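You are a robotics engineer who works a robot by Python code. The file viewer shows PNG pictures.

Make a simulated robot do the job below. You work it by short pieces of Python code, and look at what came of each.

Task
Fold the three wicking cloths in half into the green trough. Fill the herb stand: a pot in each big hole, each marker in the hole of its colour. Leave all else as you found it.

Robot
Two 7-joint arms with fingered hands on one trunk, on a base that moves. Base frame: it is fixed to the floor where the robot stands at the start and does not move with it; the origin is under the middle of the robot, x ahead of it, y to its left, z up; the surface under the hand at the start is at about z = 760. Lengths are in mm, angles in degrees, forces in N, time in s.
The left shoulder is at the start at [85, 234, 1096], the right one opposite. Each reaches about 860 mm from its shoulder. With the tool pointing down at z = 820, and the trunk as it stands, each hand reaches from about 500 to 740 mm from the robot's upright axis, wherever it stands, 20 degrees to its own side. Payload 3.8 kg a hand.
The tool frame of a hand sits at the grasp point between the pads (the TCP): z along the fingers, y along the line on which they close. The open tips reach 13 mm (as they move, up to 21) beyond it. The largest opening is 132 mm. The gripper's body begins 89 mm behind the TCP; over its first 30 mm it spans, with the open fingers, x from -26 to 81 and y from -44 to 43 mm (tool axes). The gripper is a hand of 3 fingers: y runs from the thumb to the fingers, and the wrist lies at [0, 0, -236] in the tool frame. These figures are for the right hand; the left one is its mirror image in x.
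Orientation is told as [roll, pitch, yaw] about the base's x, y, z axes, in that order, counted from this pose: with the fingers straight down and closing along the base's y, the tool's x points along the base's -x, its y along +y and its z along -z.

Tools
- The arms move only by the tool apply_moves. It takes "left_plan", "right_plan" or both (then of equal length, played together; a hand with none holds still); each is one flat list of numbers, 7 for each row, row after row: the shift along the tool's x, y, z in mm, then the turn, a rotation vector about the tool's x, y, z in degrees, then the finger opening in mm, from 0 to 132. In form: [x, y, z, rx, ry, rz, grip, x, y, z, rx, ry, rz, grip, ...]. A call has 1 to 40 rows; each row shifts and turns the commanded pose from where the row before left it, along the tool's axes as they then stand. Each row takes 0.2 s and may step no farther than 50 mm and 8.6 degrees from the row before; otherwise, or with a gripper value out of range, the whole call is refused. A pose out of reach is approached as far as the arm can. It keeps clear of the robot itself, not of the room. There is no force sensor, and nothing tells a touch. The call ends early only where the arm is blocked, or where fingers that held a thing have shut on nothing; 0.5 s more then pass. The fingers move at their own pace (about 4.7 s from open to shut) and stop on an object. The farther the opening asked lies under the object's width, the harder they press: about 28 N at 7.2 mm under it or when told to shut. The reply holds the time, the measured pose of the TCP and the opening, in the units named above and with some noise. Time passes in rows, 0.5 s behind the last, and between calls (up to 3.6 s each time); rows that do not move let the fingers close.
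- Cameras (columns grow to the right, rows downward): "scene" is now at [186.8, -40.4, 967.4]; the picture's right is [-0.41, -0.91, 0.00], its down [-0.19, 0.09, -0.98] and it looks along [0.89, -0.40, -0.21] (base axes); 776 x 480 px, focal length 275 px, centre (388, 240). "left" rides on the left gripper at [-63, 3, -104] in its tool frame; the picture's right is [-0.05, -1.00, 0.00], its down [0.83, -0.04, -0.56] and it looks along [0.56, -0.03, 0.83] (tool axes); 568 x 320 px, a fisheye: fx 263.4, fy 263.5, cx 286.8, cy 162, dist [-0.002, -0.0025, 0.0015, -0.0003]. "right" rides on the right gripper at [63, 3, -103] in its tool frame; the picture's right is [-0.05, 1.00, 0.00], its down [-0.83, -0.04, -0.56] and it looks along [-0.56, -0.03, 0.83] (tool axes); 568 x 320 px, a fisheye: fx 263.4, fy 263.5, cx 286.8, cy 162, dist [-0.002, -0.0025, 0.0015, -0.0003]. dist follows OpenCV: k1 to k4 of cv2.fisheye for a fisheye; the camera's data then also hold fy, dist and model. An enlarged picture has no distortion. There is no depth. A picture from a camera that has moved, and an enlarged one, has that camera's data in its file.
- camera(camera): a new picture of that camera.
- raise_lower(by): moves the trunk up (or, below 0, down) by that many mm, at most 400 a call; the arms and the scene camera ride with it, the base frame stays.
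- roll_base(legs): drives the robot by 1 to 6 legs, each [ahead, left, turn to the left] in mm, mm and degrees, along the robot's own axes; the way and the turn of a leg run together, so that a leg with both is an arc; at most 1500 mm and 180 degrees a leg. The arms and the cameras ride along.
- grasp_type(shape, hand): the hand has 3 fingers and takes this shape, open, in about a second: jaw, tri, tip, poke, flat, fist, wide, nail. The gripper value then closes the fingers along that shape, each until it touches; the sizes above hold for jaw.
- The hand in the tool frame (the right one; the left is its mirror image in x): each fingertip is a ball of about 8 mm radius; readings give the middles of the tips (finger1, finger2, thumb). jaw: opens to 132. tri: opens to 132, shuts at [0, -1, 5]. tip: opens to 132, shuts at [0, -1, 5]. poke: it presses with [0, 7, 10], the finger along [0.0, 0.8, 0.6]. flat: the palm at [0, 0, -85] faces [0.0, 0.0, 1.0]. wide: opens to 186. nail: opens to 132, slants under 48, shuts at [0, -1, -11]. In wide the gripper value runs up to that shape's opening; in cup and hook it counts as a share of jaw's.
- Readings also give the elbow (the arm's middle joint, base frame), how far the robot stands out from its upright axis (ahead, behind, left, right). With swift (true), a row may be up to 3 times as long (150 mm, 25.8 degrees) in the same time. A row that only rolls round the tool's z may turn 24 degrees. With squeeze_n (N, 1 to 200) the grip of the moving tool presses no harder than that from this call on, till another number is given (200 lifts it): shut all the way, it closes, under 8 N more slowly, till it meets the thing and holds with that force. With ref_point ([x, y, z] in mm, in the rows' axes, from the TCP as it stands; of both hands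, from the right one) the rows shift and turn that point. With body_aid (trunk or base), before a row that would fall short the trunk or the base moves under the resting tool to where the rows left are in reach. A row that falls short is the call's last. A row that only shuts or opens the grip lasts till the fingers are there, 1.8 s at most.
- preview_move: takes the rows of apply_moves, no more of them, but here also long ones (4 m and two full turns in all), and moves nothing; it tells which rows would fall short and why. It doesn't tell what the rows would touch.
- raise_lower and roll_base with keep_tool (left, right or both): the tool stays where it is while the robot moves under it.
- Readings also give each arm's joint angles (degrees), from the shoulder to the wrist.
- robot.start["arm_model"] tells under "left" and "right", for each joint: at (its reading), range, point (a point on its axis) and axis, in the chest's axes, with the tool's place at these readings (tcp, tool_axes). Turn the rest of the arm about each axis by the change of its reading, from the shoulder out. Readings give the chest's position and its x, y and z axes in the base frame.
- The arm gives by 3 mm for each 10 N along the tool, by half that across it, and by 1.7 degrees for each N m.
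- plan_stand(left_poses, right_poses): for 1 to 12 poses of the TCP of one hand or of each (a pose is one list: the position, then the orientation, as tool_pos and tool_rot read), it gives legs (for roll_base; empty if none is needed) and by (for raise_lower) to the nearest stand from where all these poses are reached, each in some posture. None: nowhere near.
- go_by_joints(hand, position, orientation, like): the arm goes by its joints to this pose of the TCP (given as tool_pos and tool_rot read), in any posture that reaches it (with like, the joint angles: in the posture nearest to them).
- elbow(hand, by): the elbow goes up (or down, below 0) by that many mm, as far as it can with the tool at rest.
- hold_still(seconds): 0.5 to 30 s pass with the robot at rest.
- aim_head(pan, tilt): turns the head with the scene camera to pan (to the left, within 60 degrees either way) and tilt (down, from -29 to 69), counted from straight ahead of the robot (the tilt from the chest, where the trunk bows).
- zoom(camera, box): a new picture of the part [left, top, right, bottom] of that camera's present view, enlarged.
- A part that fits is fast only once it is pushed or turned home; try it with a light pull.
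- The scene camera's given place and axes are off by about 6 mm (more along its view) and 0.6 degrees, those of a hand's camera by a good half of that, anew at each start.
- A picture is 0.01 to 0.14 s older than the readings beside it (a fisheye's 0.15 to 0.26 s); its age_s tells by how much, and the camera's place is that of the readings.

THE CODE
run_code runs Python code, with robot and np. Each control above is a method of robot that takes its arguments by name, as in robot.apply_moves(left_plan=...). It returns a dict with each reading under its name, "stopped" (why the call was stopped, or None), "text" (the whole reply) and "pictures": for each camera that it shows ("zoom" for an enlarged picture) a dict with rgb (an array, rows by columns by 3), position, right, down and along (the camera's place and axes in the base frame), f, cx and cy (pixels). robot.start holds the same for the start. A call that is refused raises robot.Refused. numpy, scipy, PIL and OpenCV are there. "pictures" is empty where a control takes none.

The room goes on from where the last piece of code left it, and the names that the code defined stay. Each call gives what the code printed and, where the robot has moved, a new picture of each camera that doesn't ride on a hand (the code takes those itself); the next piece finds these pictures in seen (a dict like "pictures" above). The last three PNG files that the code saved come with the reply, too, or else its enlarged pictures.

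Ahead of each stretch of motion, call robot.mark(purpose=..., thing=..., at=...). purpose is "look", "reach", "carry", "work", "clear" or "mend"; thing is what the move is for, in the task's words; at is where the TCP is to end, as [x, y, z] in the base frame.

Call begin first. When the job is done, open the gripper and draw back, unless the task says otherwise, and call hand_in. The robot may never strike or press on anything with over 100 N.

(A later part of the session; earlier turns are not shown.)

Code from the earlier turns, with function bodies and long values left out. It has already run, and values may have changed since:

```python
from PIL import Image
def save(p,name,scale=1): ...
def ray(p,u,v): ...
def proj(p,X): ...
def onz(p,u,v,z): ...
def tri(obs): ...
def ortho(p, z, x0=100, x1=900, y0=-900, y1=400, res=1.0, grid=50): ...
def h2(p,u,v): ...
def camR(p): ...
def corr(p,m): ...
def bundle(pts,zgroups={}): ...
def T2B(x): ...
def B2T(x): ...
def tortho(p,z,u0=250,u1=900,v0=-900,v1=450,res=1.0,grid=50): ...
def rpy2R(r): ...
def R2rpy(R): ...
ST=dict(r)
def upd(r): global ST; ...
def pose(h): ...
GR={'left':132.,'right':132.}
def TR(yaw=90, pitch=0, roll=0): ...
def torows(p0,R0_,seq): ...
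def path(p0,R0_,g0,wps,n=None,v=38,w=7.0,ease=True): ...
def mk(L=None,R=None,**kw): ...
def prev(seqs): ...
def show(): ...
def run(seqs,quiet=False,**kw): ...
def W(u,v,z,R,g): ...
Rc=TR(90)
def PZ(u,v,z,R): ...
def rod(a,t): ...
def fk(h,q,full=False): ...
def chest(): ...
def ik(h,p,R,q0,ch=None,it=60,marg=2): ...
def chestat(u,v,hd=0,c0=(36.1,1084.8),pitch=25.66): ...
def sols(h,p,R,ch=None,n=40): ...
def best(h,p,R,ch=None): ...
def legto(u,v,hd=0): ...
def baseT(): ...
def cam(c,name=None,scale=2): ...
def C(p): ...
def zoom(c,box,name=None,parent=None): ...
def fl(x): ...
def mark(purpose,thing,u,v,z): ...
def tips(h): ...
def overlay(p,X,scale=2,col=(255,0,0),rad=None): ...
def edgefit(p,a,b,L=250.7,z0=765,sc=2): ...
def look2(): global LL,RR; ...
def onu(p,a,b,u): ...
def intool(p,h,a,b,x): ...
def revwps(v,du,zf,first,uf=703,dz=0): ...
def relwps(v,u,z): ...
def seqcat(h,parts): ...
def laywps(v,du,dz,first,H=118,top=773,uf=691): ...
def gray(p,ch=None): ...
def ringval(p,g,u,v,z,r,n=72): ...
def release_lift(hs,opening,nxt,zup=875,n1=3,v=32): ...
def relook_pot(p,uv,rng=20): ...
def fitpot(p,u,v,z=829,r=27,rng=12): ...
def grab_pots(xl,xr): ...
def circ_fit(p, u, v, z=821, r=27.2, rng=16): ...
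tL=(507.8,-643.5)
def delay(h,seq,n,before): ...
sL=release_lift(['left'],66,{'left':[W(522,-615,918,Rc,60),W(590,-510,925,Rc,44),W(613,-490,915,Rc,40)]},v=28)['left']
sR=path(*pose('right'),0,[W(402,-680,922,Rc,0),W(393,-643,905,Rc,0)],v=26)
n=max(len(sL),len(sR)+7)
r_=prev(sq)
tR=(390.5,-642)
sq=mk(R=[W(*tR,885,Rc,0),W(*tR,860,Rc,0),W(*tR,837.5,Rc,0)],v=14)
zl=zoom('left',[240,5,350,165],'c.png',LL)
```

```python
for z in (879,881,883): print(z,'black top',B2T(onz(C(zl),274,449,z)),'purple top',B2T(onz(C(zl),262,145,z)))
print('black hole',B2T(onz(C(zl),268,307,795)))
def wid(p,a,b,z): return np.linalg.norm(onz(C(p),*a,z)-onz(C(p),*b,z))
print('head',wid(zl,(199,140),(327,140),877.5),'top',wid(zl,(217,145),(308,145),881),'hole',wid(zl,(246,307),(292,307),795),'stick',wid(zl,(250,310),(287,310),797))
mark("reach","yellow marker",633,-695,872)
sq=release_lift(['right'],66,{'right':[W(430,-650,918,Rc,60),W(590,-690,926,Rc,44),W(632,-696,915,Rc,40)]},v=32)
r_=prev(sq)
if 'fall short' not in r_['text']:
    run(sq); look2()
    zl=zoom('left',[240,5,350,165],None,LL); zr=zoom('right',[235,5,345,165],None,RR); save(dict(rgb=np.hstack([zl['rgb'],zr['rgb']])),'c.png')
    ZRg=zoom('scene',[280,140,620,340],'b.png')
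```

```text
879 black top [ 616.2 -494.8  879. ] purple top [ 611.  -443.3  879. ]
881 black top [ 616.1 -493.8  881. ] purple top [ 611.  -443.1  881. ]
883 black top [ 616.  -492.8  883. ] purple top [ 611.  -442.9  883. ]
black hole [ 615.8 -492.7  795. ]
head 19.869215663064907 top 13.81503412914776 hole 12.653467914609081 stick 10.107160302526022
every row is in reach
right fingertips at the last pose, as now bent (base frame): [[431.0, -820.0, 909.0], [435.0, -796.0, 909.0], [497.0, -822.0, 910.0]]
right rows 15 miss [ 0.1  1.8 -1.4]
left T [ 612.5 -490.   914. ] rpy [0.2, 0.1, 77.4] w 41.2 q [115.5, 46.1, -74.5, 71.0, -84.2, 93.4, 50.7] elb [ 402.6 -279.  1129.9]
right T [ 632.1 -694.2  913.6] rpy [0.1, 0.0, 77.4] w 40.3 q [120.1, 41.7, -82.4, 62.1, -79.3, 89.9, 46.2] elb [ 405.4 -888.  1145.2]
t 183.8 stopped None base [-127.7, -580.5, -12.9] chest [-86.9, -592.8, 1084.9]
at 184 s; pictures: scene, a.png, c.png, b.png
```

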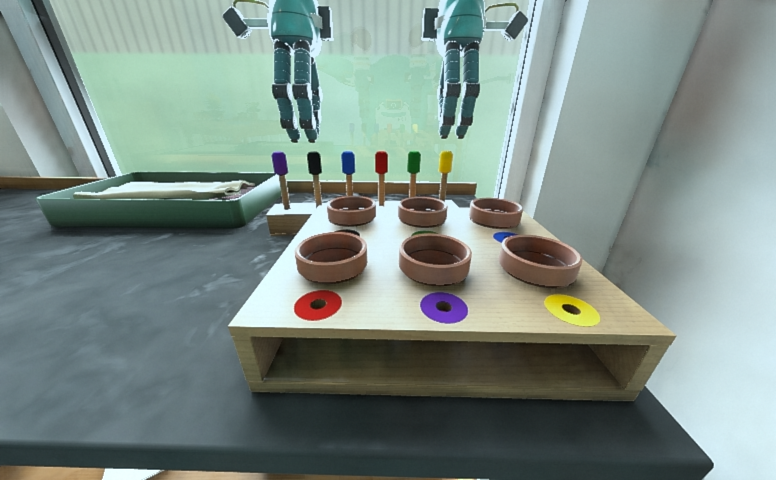

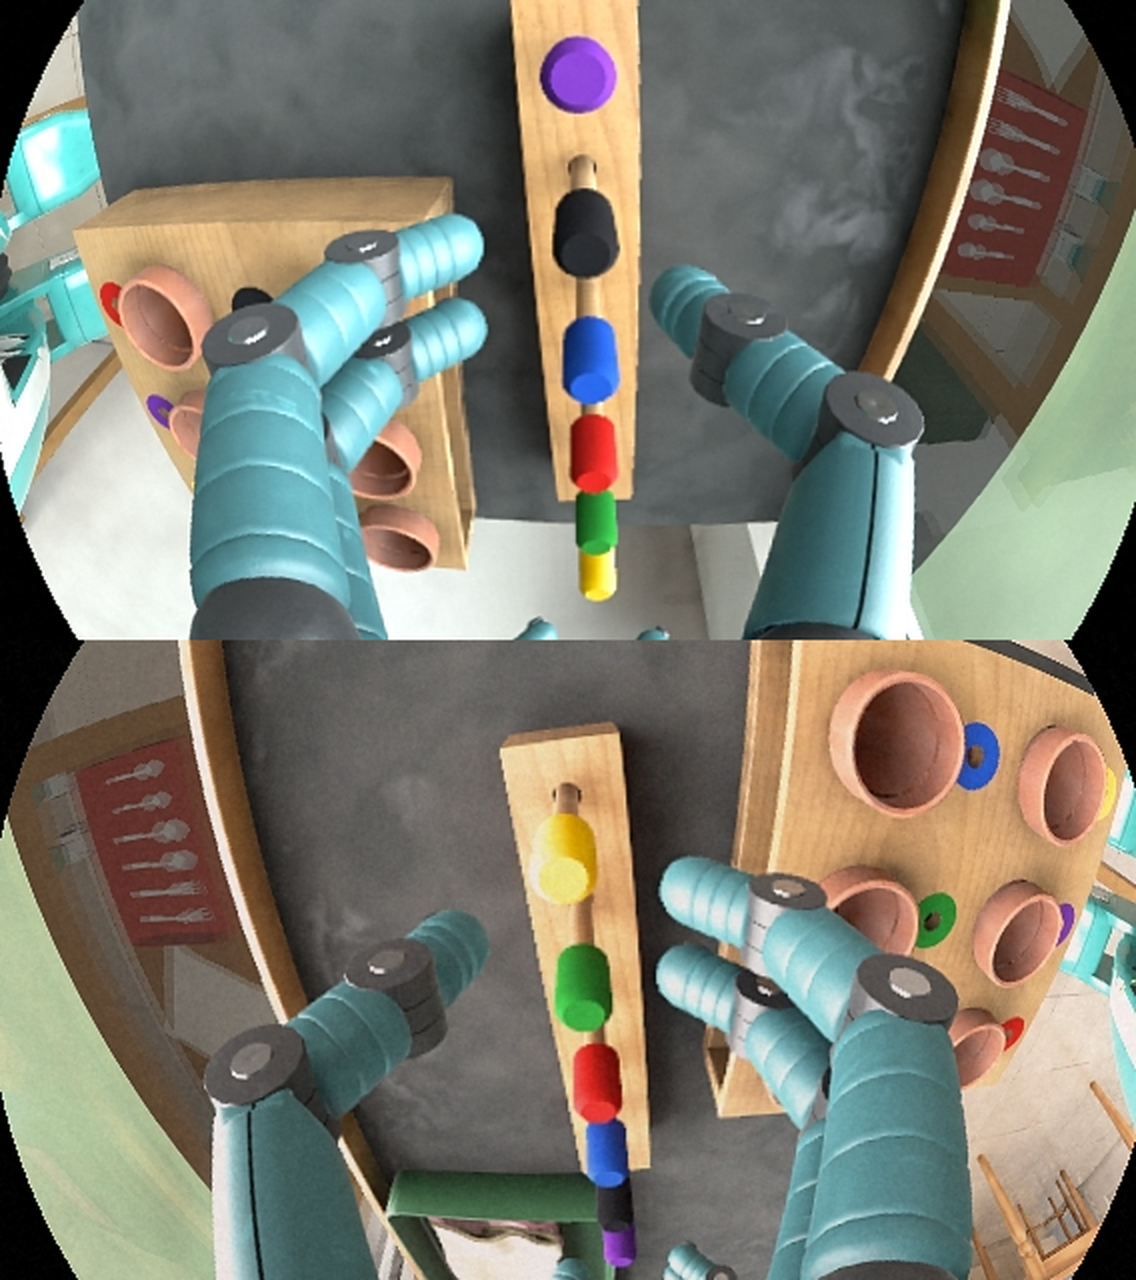

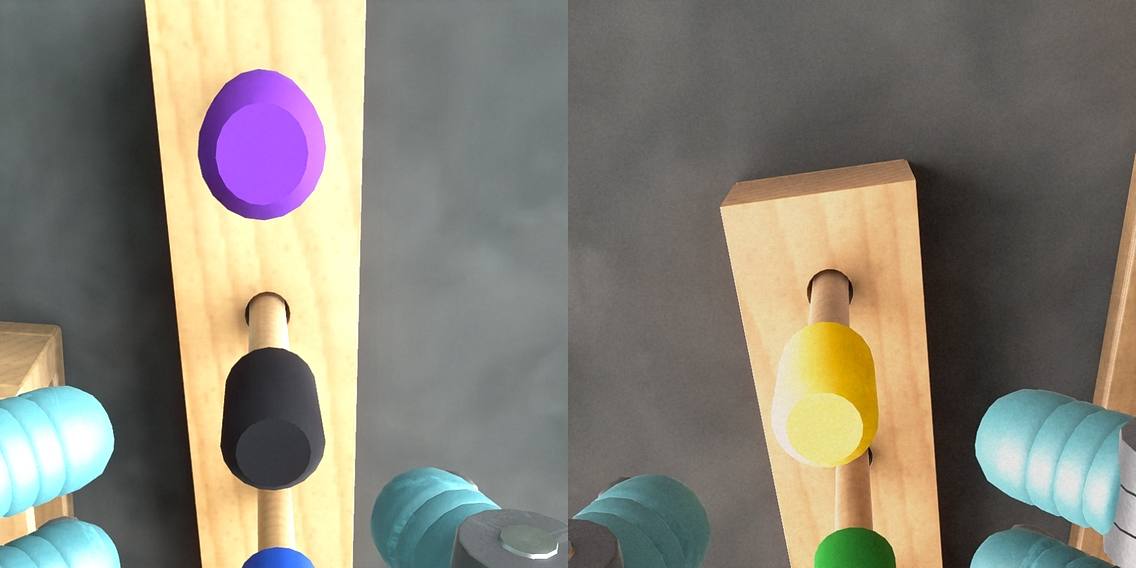

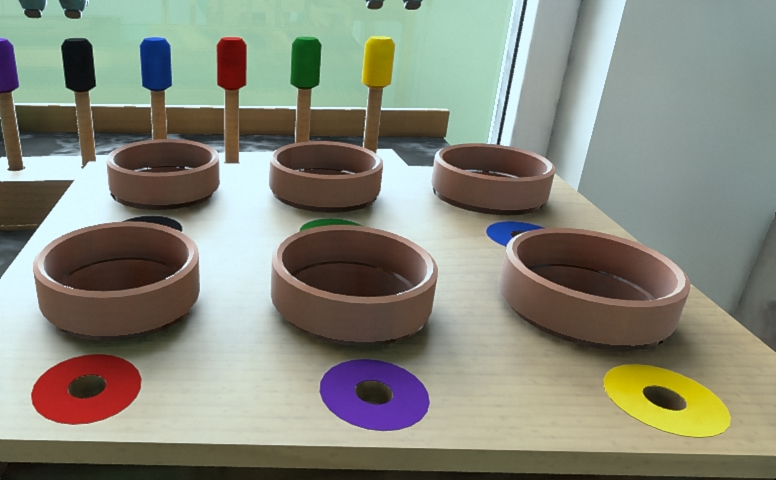

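```python
bt=B2T(onz(C(zl),273,454,882)); bh=B2T(onz(C(zl),267,311,795)); yt=B2T(onz(C(zr),257,426,881)); yh=B2T(onz(C(zr),261,288,794)); print(bt,bh,yt,yh)
print('small hole',wid(ZRg,(355,392),(392,392),821),'ring',wid(ZRg,(320,395),(429,395),821))
print(onu(C(ZRg),232,38,627),onu(C(ZRg),232,90,620))
def grab_markers(tg,z=871):
    wp={}
    for h,t in tg.items():
        du=3.0 if h=='left' else 1.6
        wp[h[0].upper()]=[W(t[0]+du,t[1],895,Rc,38),W(t[0]+du,t[1],z,Rc,34)]
    sq=mk(**wp,n=5)
    for h in sq: sq[h].append((sq[h][-1][0],sq[h][-1][1],0))
    run(sq,squeeze_n=12); print([ST[h+'_fingertips'] for h in tg])
mark("reach","black and yellow markers",bt[0]+3,bt[1],871)
grab_markers({'left':(bt+bh)/2,'right':(yt+yh)/2})
look2()
zl=zoom('left',[230,50,350,190],None,LL); zr=zoom('right',[225,50,345,190],None,RR); save(dict(rgb=np.hstack([zl['rgb'],zr['rgb']])),'c.png')
z_=zoom('scene',[270,120,490,230],'b.png')
```

```text
[ 616.1 -493.9  882. ] [ 615.7 -493.4  795. ] [ 634.2 -695.3  881. ] [ 634.1 -696.6  794. ]
small hole 11.05248292432157 ring 32.34869836395901
[ 627.  -594.2  881.7] [ 620.  -594.2  849.2]
left rows 6 miss [-0.2 -0.2 -0.6]
right rows 6 miss [-0.7  0.6  0.3]
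left T [ 618.6 -493.8  870.4] rpy [0.2, 0.1, 77.4] w 12.2 q [112.0, 44.0, -75.8, 69.4, -86.5, 89.5, 50.0] elb [ 405.8 -284.4 1108. ]
right T [ 635.1 -695.3  871.3] rpy [0.0, 0.0, 77.4] w 12.2 q [116.5, 40.8, -83.4, 62.1, -81.1, 86.1, 46.0] elb [ 407.6 -888.7 1122.9]
t 187.0 stopped None base [-127.7, -580.5, -12.9] chest [-86.9, -592.8, 1084.9]
[[[-11.9, 13.7, 5.4], [12.8, 10.7, 4.8], [0.3, -15.8, 4.2]], [[12.3, 10.6, 4.4], [-12.5, 12.2, 5.4], [-0.3, -14.9, 3.5]]]
at 187 s; pictures: scene, a.png, c.png, b.png
```

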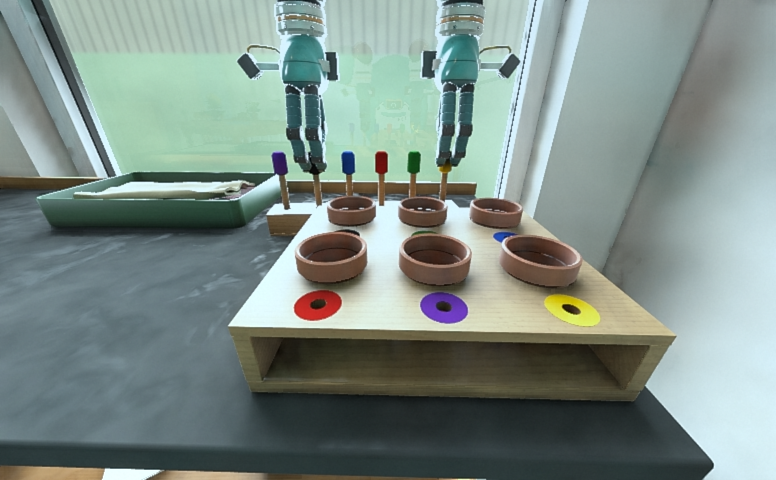

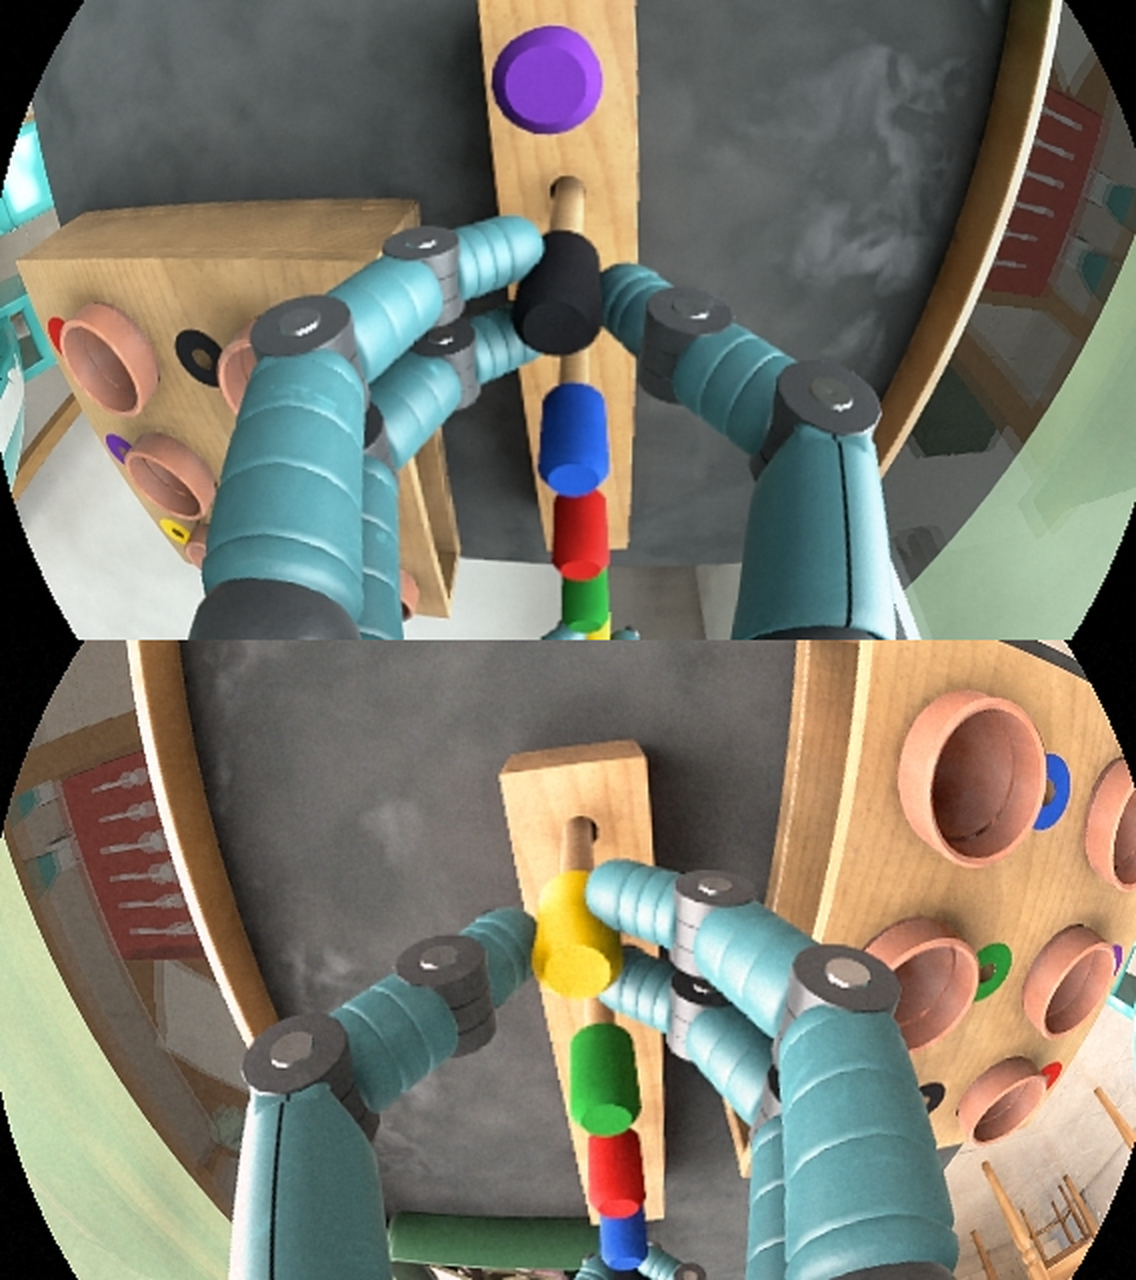

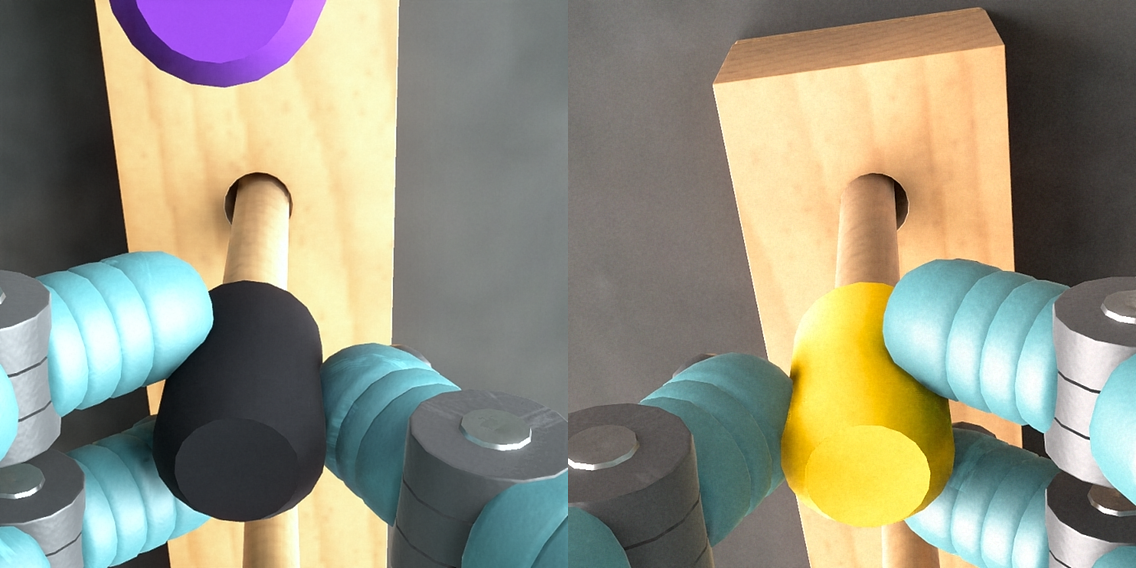

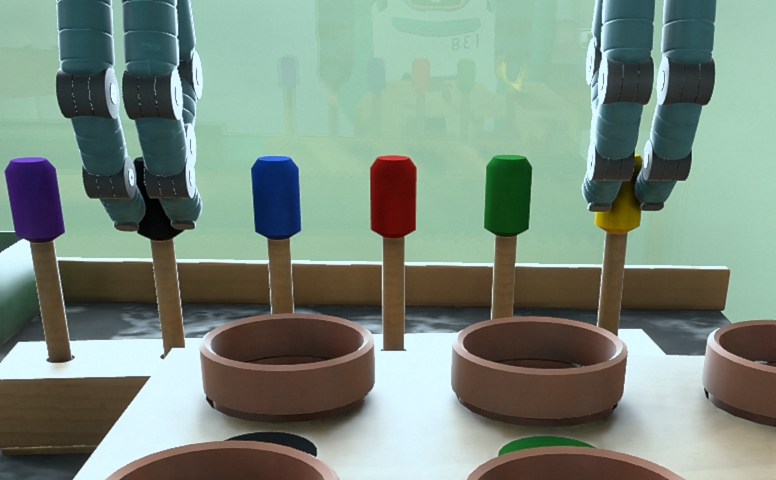

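```python
def carry_seq(h,tgt,zc=966,zh=948,via=()):
    p=B2T(pose(h)[0])
    s1=path(*pose(h),0,[W(p[0],p[1],912,Rc,0)],n=4,ease=False)
    wp=[W(p[0]-2,p[1],945,Rc,0),W(p[0]-45,p[1]+(tgt[1]-p[1])*0.08,zc,Rc,0)]+[W(a,b_,zc,Rc,0) for a,b_ in via]
    d=np.array(tgt)-np.array(via[-1] if via else p[:2]); d/=np.linalg.norm(d)
    wp+=[W(tgt[0]-12*d[0],tgt[1]-12*d[1],zc-2,Rc,0),W(tgt[0],tgt[1],zh,Rc,0)]
    return s1,wp
def carry(tg,**kw):
    cs={h:carry_seq(h,t,**kw) for h,t in tg.items()}
    n=max(len(path(*s1[-1],wp,v=30)) for s1,wp in cs.values())
    return {h:s1+path(*s1[-1],wp,n=n) for h,(s1,wp) in cs.items()}
mark("carry","black and yellow markers",457,-557,878)
sq=carry({'left':(457,-557),'right':(338,-725)})
r_=prev(sq)
if 'fall short' not in r_['text']:
    run(sq); look2()
    zl=zoom('left',[245,45,325,125],None,LL); zr=zoom('right',[250,45,330,125],None,RR); save(dict(rgb=np.hstack([zl['rgb'],zr['rgb']])),'c.png')
    z_=zoom('scene',[280,100,640,340],'b.png')
```

```text
every row is in reach
left fingertips at the last pose, as now bent (base frame): [[314.0, -629.0, 942.0], [312.0, -653.0, 942.0], [340.0, -647.0, 943.0]]
right fingertips at the last pose, as now bent (base frame): [[159.0, -791.0, 943.0], [163.0, -768.0, 943.0], [187.0, -785.0, 945.0]]
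left rows 18 miss [ 0.7 -0.9 -0.8]
right rows 18 miss [-0.3 -1.   0.1]
left T [ 457.7 -557.9  947.2] rpy [0.0, -0.3, 77.4] w 12.2 q [120.3, 49.5, -72.1, 105.2, -77.6, 93.6, 83.3] elb [ 393.8 -267.5 1160. ]
right T [ 337.7 -726.   948.1] rpy [0.0, 0.1, 77.3] w 12.2 q [125.8, 70.6, -75.8, 137.1, -69.3, 85.0, 93.7] elb [  329.3 -1023.8  1200. ]
t 191.1 stopped None base [-127.7, -580.5, -12.9] chest [-86.8, -592.9, 1084.5]
at 191 s; pictures: scene, a.png, c.png, b.png
```

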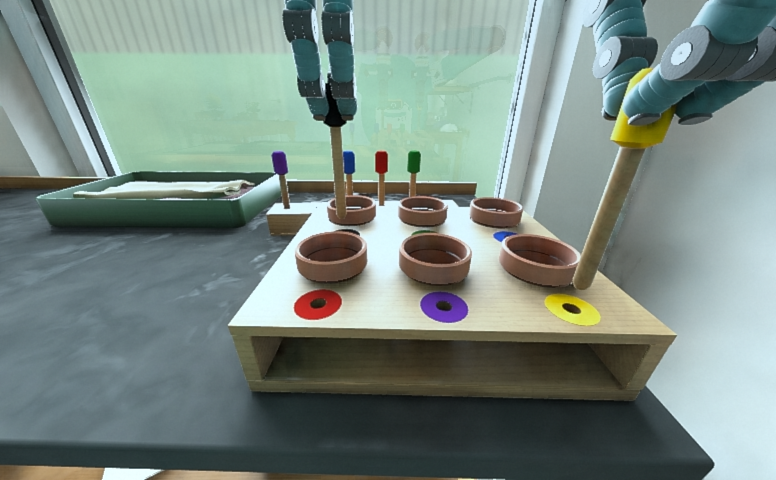

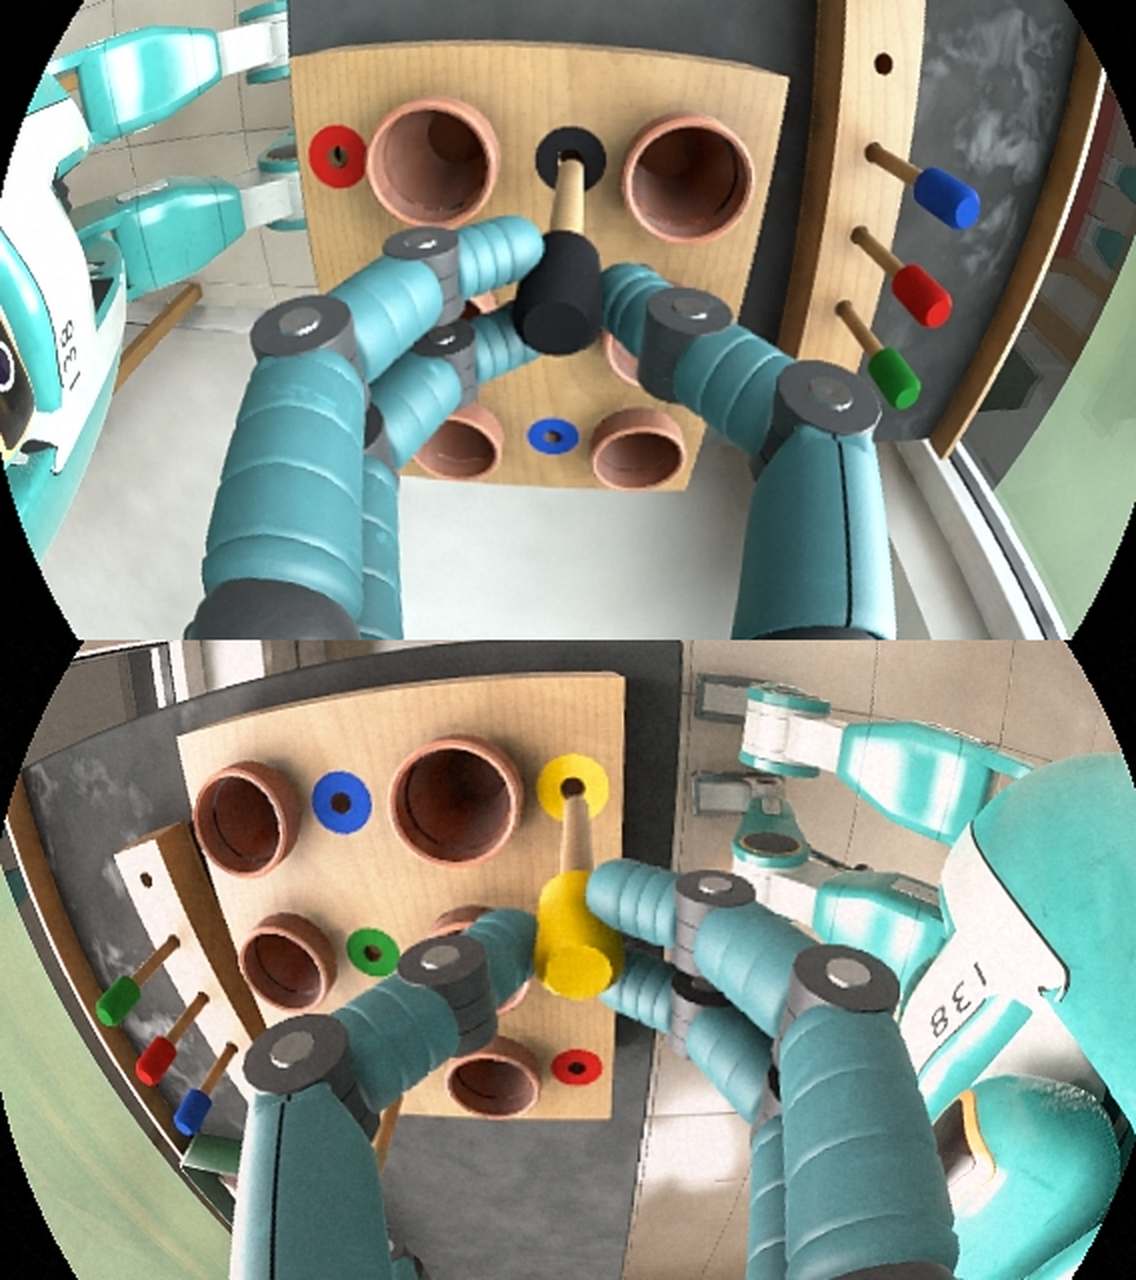

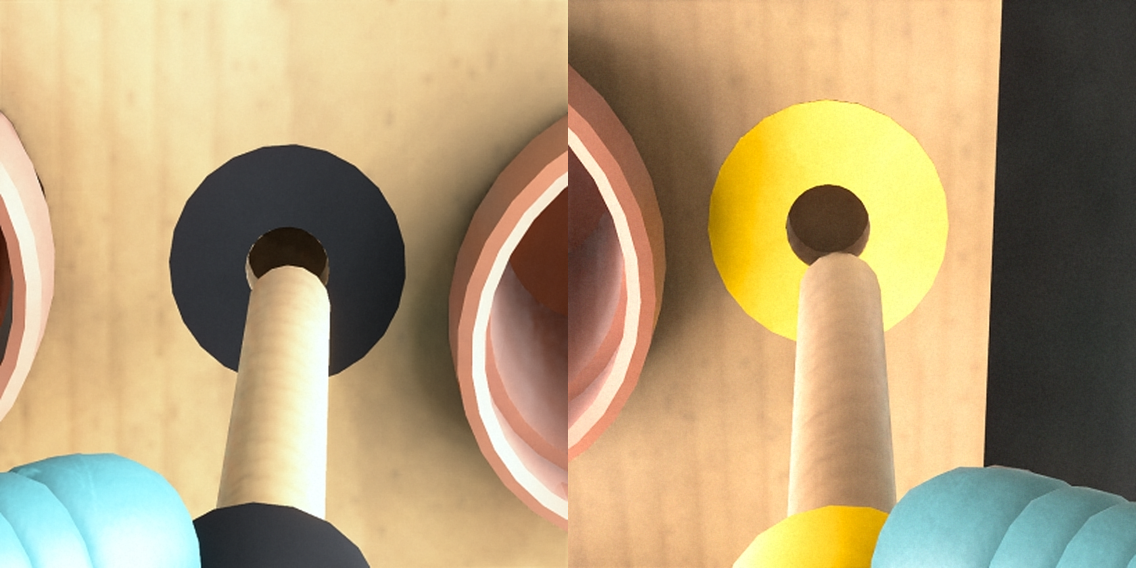

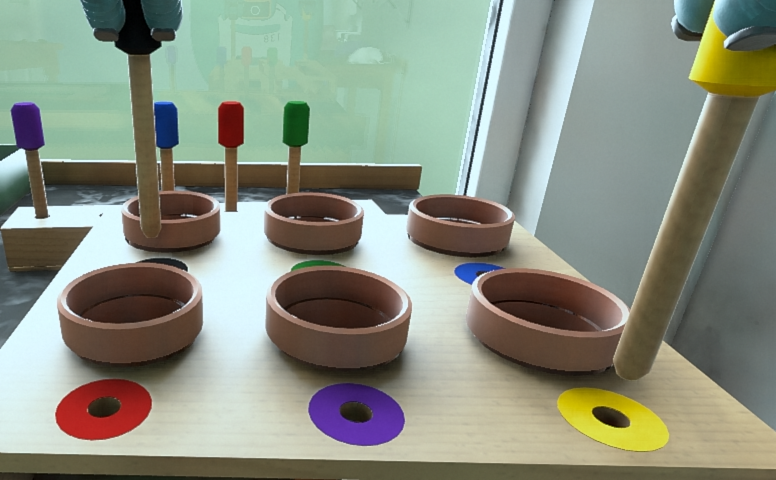

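```python
zs1=zoom('scene',[300,185,400,247]); zs2=zoom('scene',[525,255,640,326]); save(dict(rgb=np.hstack([zs1['rgb'],zs2['rgb']])),'b.png')
for nm in ('red','purple','yellow'):
    px={'red':(103,407),'purple':(356,412),'yellow':(611,417)}[nm]; print(nm,B2T(onz(C(z_),*px,821)))
for h in (12,16,20,24):
    print(h,'L',B2T(onz(C(zl),290,307,821+h))-B2T(onz(C(zl),288,263,821)),'R',B2T(onz(C(zr),270,292,821+h))-B2T(onz(C(zr),259,225,821)))
print(B2T(onz(C(zl),288,263,821)),B2T(onz(C(zr),259,225,821)))
print('ring widths',wid(zl,(170,261),(405,261),821),wid(zr,(141,220),(380,220),821))
```

```text
red [ 348.6 -554.9  821. ]
purple [ 346.4 -641.2  821. ]
yellow [ 344.2 -726.9  821. ]
12 L [ 0.4 -2.3 12. ] R [-1.1  5.5 12. ]
16 L [ 0.4 -1.1 16. ] R [-1.2  4.3 16. ]
20 L [ 0.4  0.1 20. ] R [-1.2  3.1 20. ]
24 L [ 0.3  1.3 24. ] R [-1.2  1.9 24. ]
[ 456.5 -559.6  821. ] [ 337.1 -728.7  821. ]
ring widths 31.866796180211452 32.108517488691575
at 191 s; pictures: b.png
```

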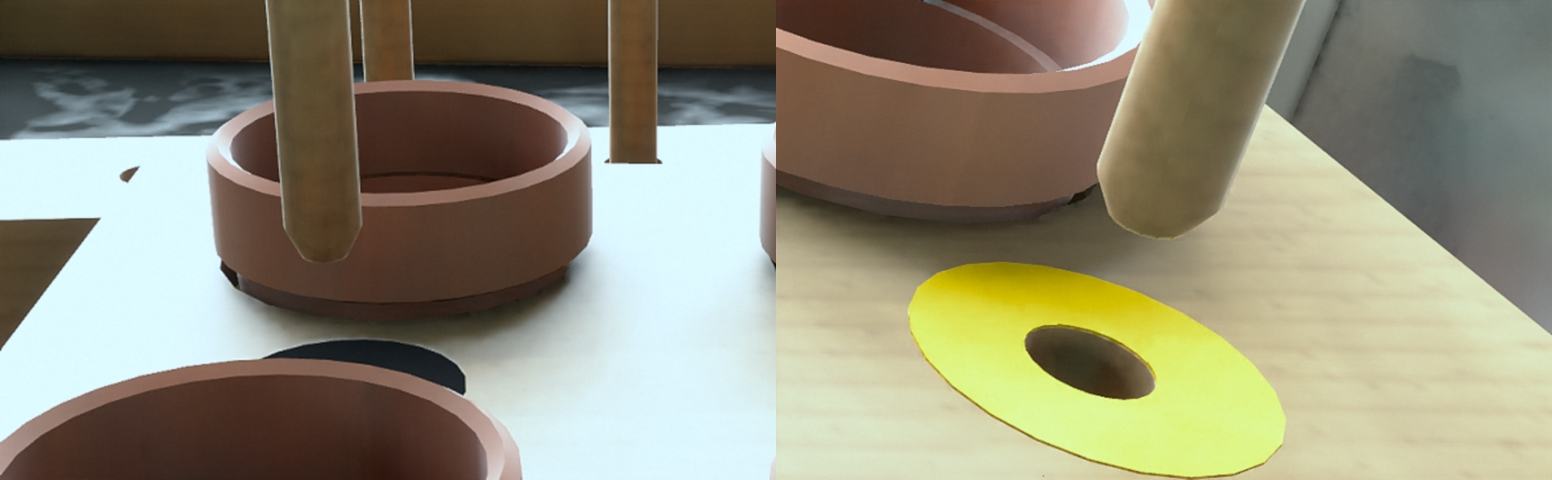

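```python
hy=B2T(onz(C(zs2),314,361,821)); ty=onu(C(zs2),387,184,hy[0]-1.2); print('R',hy,ty,ty-hy)
hb=np.array([348.6+110.7,-554.9-2.8,821]); print(proj(C(zs1),T2B(hb)),proj(C(zs1),T2B(hb+[0,-16,0])),proj(C(zs1),T2B(hb+[16,0,0])))
tb=onu(C(zs1),322,226,hb[0]+0.4); print('L',hb,tb,tb-hb)
```

```text
R [ 344.3 -727.   821. ] [ 343.1 -726.5  843.1] [-1.2  0.5 22.1]
[342.6 387.8] [461.1 388.4] [358.3 340.1]
L [ 459.3 -557.7  821. ] [ 459.7 -556.4  844.1] [ 0.4  1.3 23.1]
at 191 s; pictures: none, as the robot has not moved
```

```python
def relseq(h,deltas,g=0):
    p,R=pose(h); return [(p+T2B(d),R,g) for d in deltas]
def ramp(d,n,lat=2): return [np.array([d[0]*min(1,(i+1)/lat),d[1]*min(1,(i+1)/lat),d[2]*(i+1)/n]) for i in range(n)]
run({'left':relseq('left',ramp((-0.4,-1.2,-15),3)),'right':relseq('right',ramp((1.3,-1.5,-14),3))}); look2()
zl=zoom('left',[255,50,315,110],None,LL); zr=zoom('right',[257,50,317,110],None,RR); save(dict(rgb=np.hstack([zl['rgb'],zr['rgb']])),'c.png')
zs1=zoom('scene',[300,185,400,247]); zs2=zoom('scene',[525,265,640,336]); save(dict(rgb=np.hstack([zs1['rgb'],zs2['rgb']])),'b.png')
```

```text
left rows 3 miss [-0.6  0.9  0. ]
right rows 3 miss [ 0.7  0.3 -0.3]
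left T [ 456.8 -558.2  932.2] rpy [0.0, -0.4, 77.4] w 12.2 q [118.8, 49.2, -72.9, 106.0, -79.1, 92.3, 83.8] elb [ 395.8 -267.2 1153. ]
right T [ 339.7 -727.2  933.8] rpy [0.1, 0.1, 77.3] w 12.2 q [124.8, 70.6, -78.2, 137.6, -71.9, 83.2, 93.5] elb [  329.5 -1024.9  1196.8]
t 192.0 stopped None base [-127.7, -580.5, -12.9] chest [-86.9, -592.7, 1085.2]
at 192 s; pictures: scene, a.png, c.png, b.png
```

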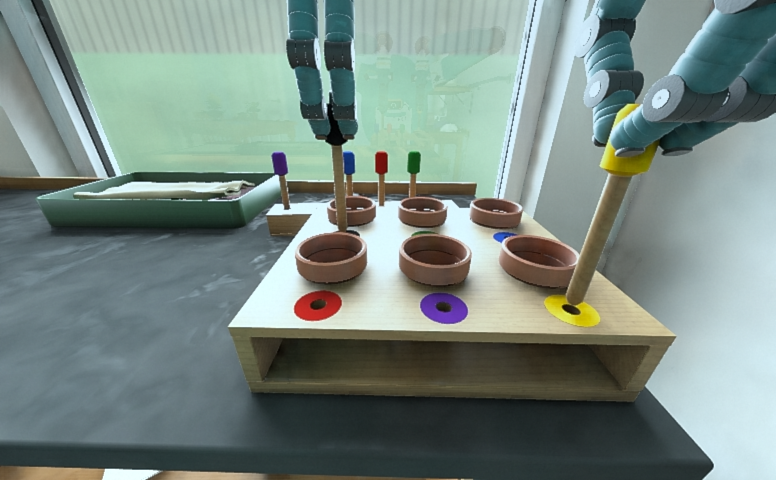

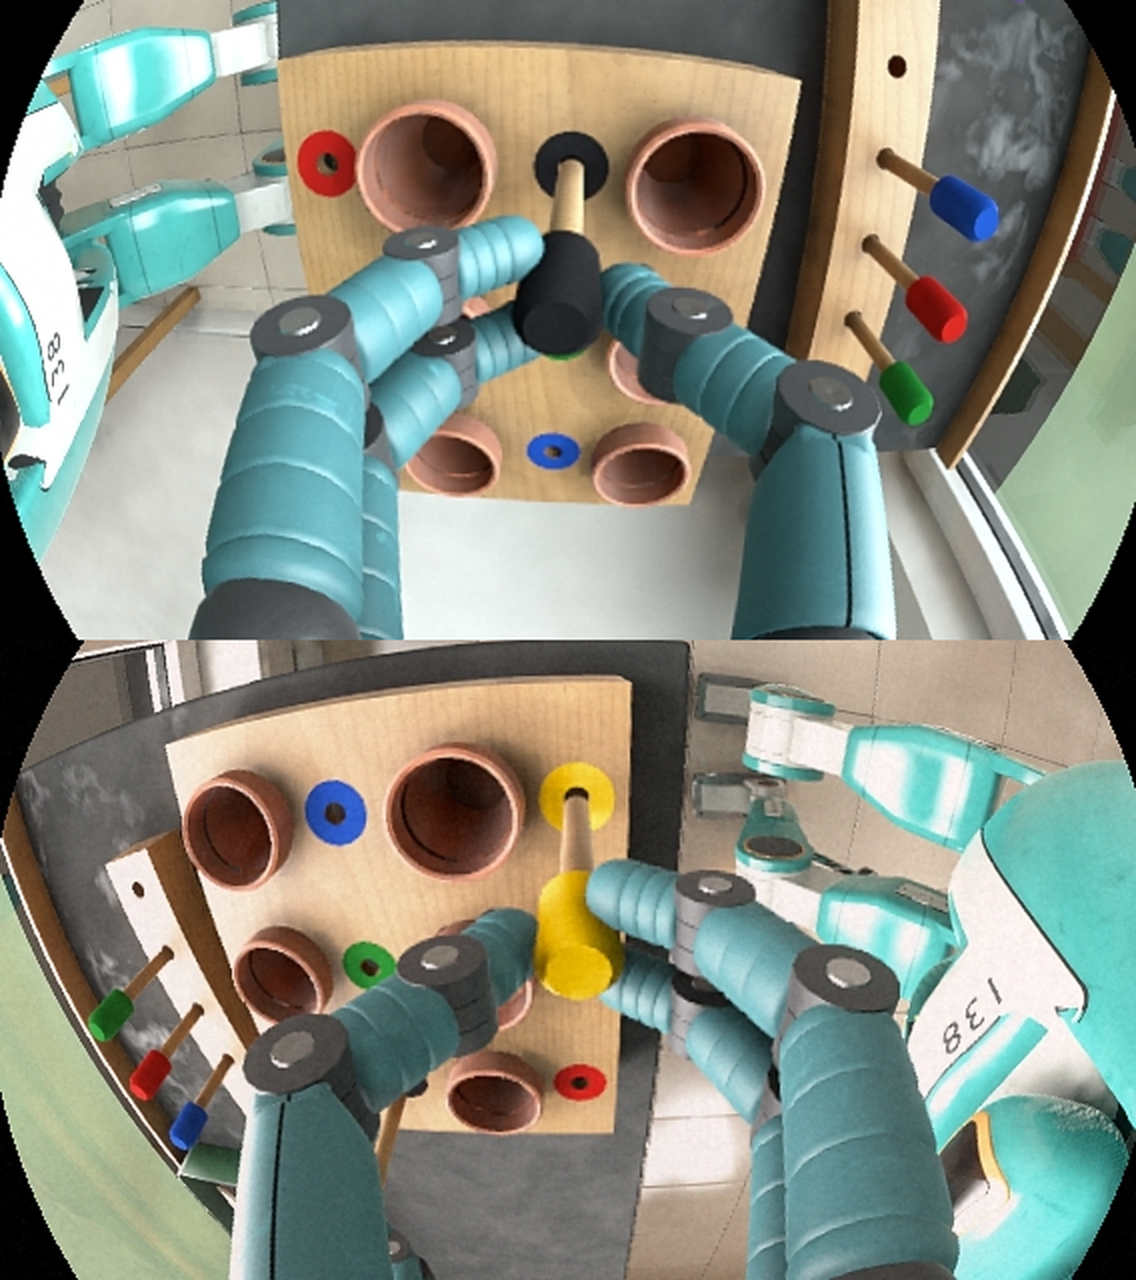

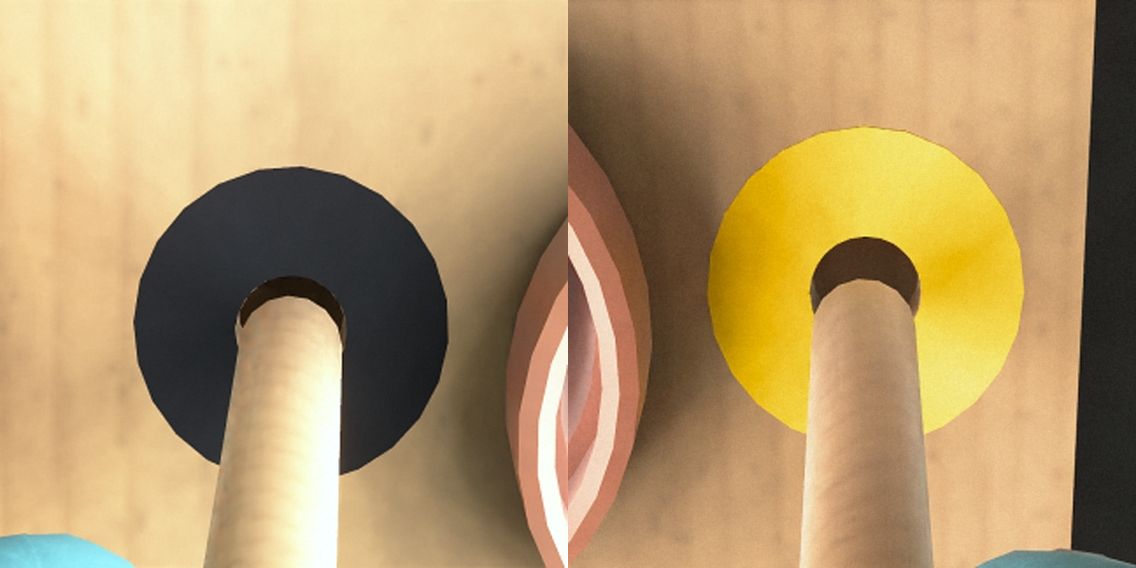

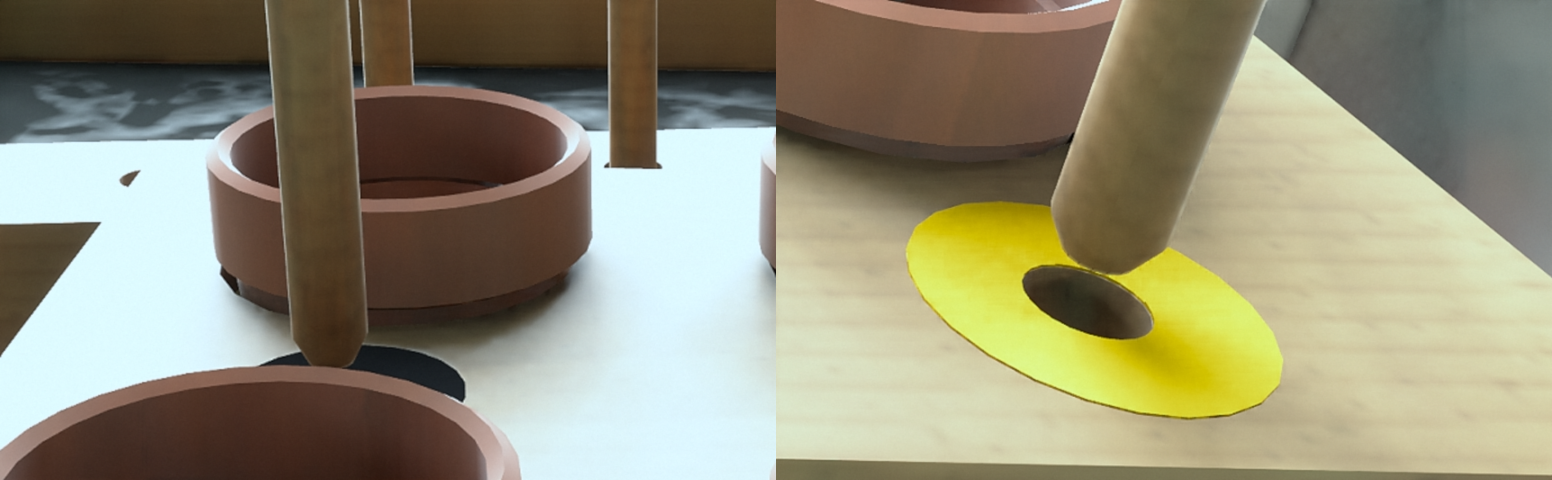

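```python
hy=B2T(onz(C(zs2),311,301,821)); print(onu(C(zs2),339,220,hy[0])-hy)
mark("carry","black and yellow markers",457,-559,879)
def insert(ds,depth):
    sq={}
    for h,d in ds.items():
        D=depth[h]; zs=[1.5,5,9,15,24,34,43,D-3,D]
        sq[h]=relseq(h,[np.array([d[0],d[1],-z]) for z in zs])
    return run(sq)
insert({'left':(0,-1.1),'right':(-0.2,-0.7)},{'left':53,'right':53.5}); look2()
z_=zoom('scene',[280,120,660,355],'b.png'); print(ST['left_fingertips'],ST['right_fingertips'])
```

```text
[ 0.   0.3 10.1]
left rows 9 miss [ 0.8 -0.3  0.4]
right rows 9 miss [ 0.3 -0.2 -0.2]
left T [ 457.6 -559.6  879.6] rpy [0.0, -0.4, 77.4] w 12.2 q [114.0, 47.8, -75.8, 107.1, -84.9, 88.3, 84.5] elb [ 399.9 -268.1 1124. ]
right T [ 339.8 -728.1  880.1] rpy [0.1, 0.1, 77.3] w 11.9 q [118.0, 68.4, -82.2, 139.5, -82.2, 79.7, 96.1] elb [  342.5 -1023.   1166. ]
t 194.2 stopped None base [-127.7, -580.5, -12.9] chest [-86.9, -592.8, 1085.2]
[[-11.9, 13.7, 5.4], [12.8, 10.7, 4.8], [0.3, -15.8, 4.2]] [[12.0, 11.5, 4.9], [-12.5, 12.2, 5.4], [-0.3, -14.9, 3.5]]
at 194 s; pictures: scene, a.png, b.png
```

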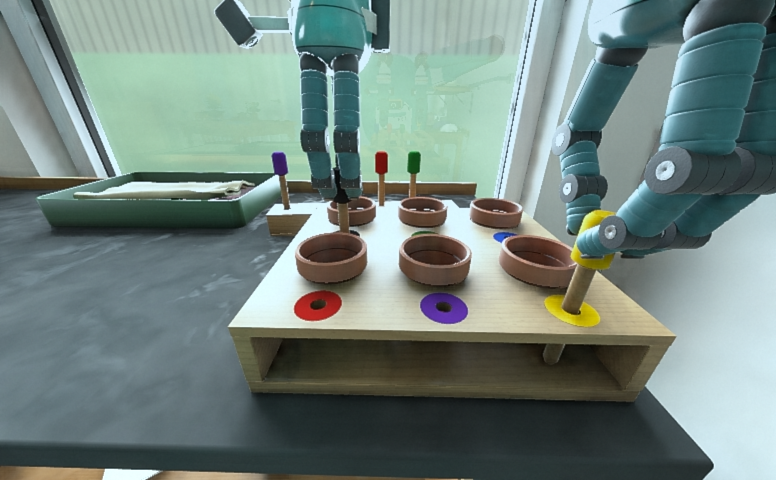

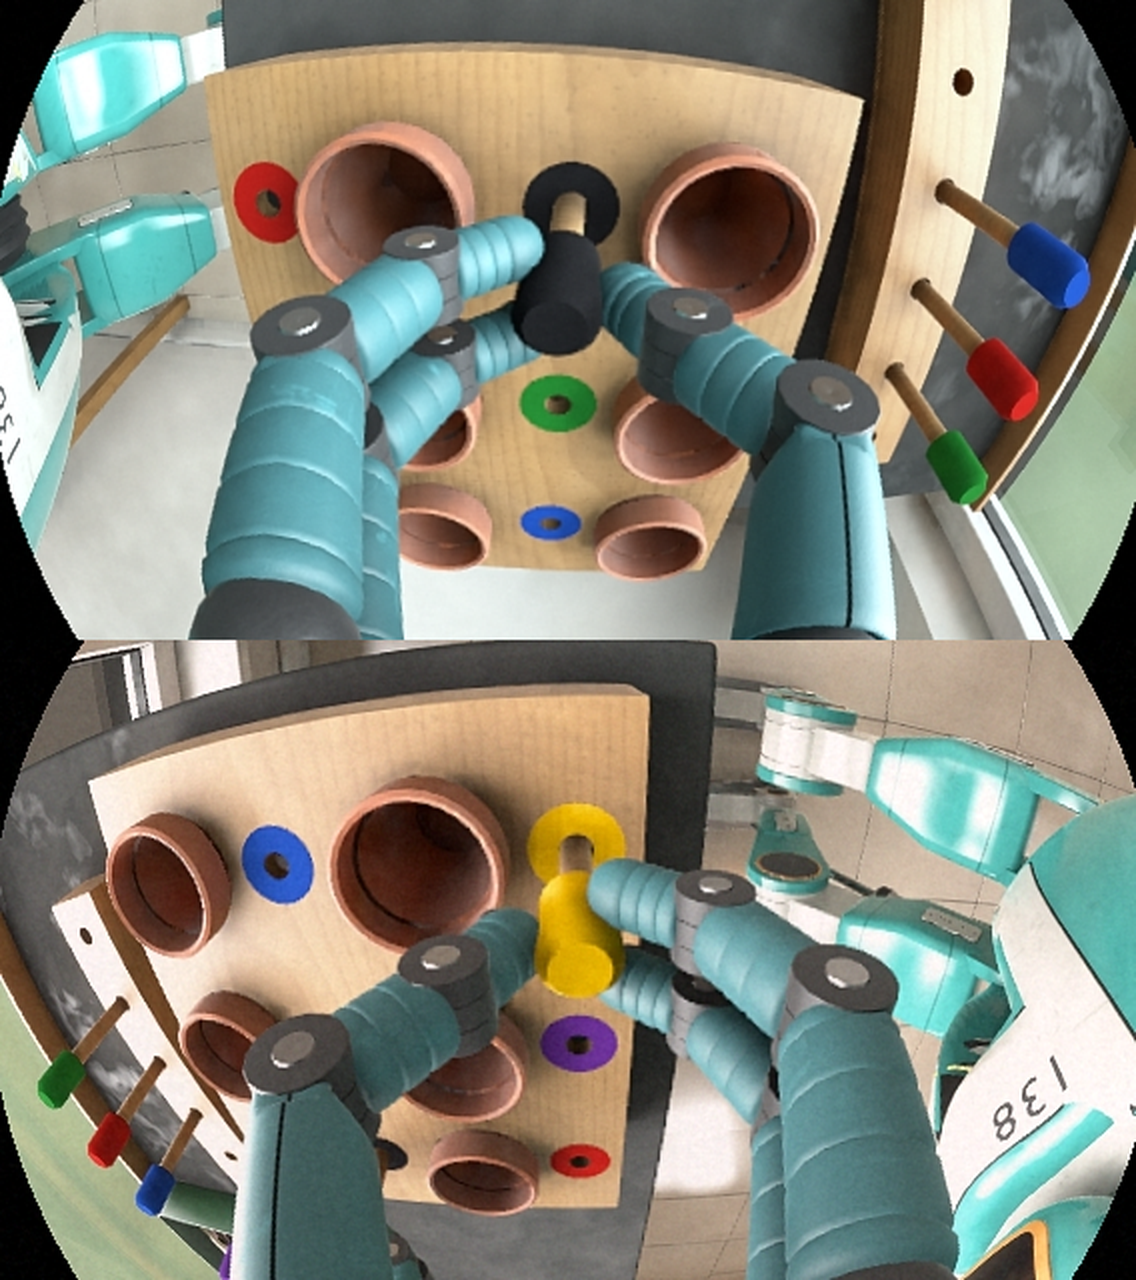

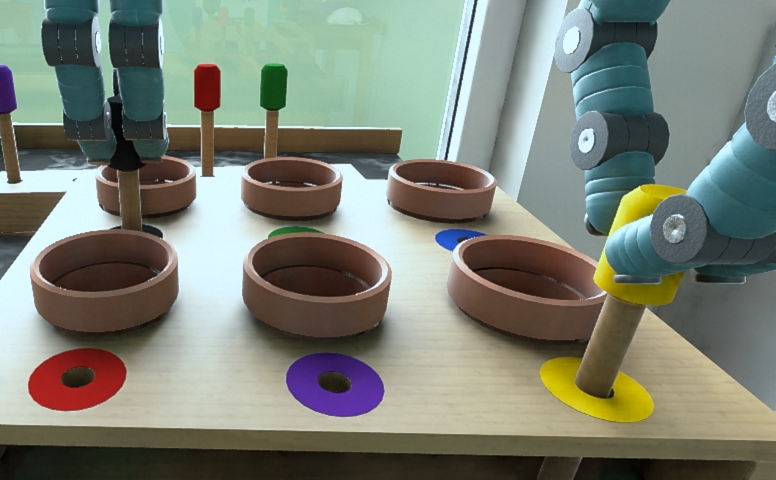

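```python
z0={h:pose(h)[0][2] for h in GR}
r=upd(robot.apply_moves(left_plan=[0,0,1.5,0,0,0,0]*2,right_plan=[0,0,1.5,0,0,0,0]*2)); print({h:round(pose(h)[0][2]-z0[h],1) for h in GR})
zb=zoom('scene',[500,320,630,400],'b.png')
```

```text
{'left': np.float64(-2.1), 'right': np.float64(-1.0)}
at 195 s; pictures: scene, b.png
```

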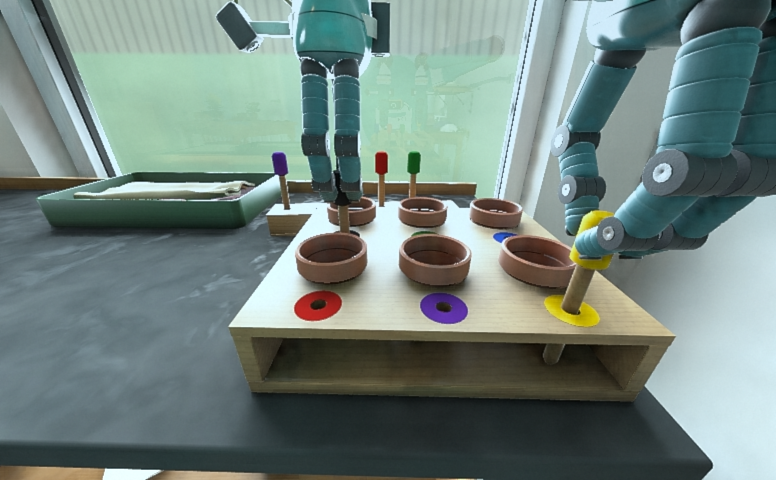

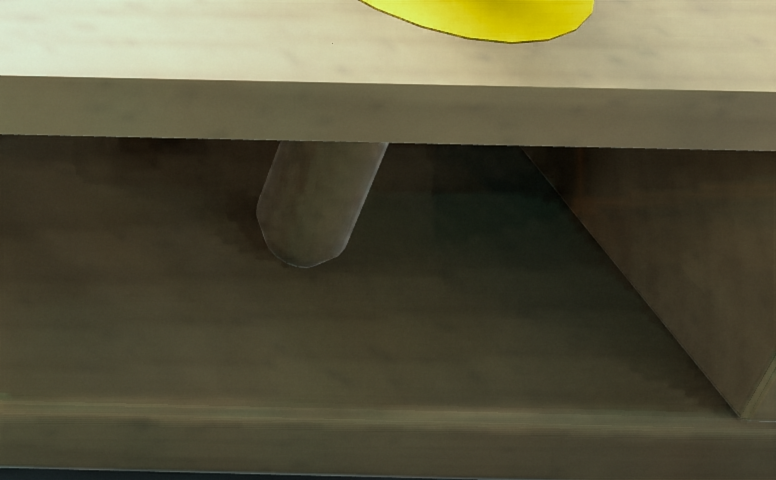

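```python
mark("reach","purple and green markers",614,-443,871)
sq=release_lift(['left','right'],30,{'left':[W(480,-545,930,Rc,38),W(590,-460,928,Rc,40),W(613,-443,912,Rc,40)],'right':[W(370,-720,932,Rc,38),W(595,-655,930,Rc,40),W(630,-645,912,Rc,40)]},zup=908,v=32)
r_=prev(sq)
def markzoom():
    global zl,zr
    zl=zoom('left',[240,5,350,165],None,LL); zr=zoom('right',[235,5,345,165],None,RR); save(dict(rgb=np.hstack([zl['rgb'],zr['rgb']])),'c.png')
if 'fall short' not in r_['text']:
    run(sq); look2(); markzoom()
```

```text
every row is in reach
left fingertips at the last pose, as now bent (base frame): [[491.0, -551.0, 906.0], [488.0, -575.0, 906.0], [515.0, -569.0, 907.0]]
right fingertips at the last pose, as now bent (base frame): [[460.0, -776.0, 905.0], [465.0, -752.0, 905.0], [489.0, -770.0, 907.0]]
left rows 16 miss [-0.4  0.4 -1.3]
right rows 16 miss [-0.3  0.1 -2.2]
left T [ 612.6 -442.6  910.7] rpy [-0.1, 0.1, 77.4] w 39.4 q [113.2, 52.6, -73.8, 74.7, -84.5, 93.0, 47.7] elb [ 390.4 -242.6 1128. ]
right T [ 629.7 -644.9  909.8] rpy [0.0, 0.1, 77.5] w 39.7 q [121.7, 34.7, -83.4, 57.2, -78.6, 89.3, 48.3] elb [ 410. -848. 1144.]
t 199.7 stopped None base [-127.7, -580.5, -12.9] chest [-86.9, -592.8, 1085.0]
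at 200 s; pictures: scene, a.png, c.png
```

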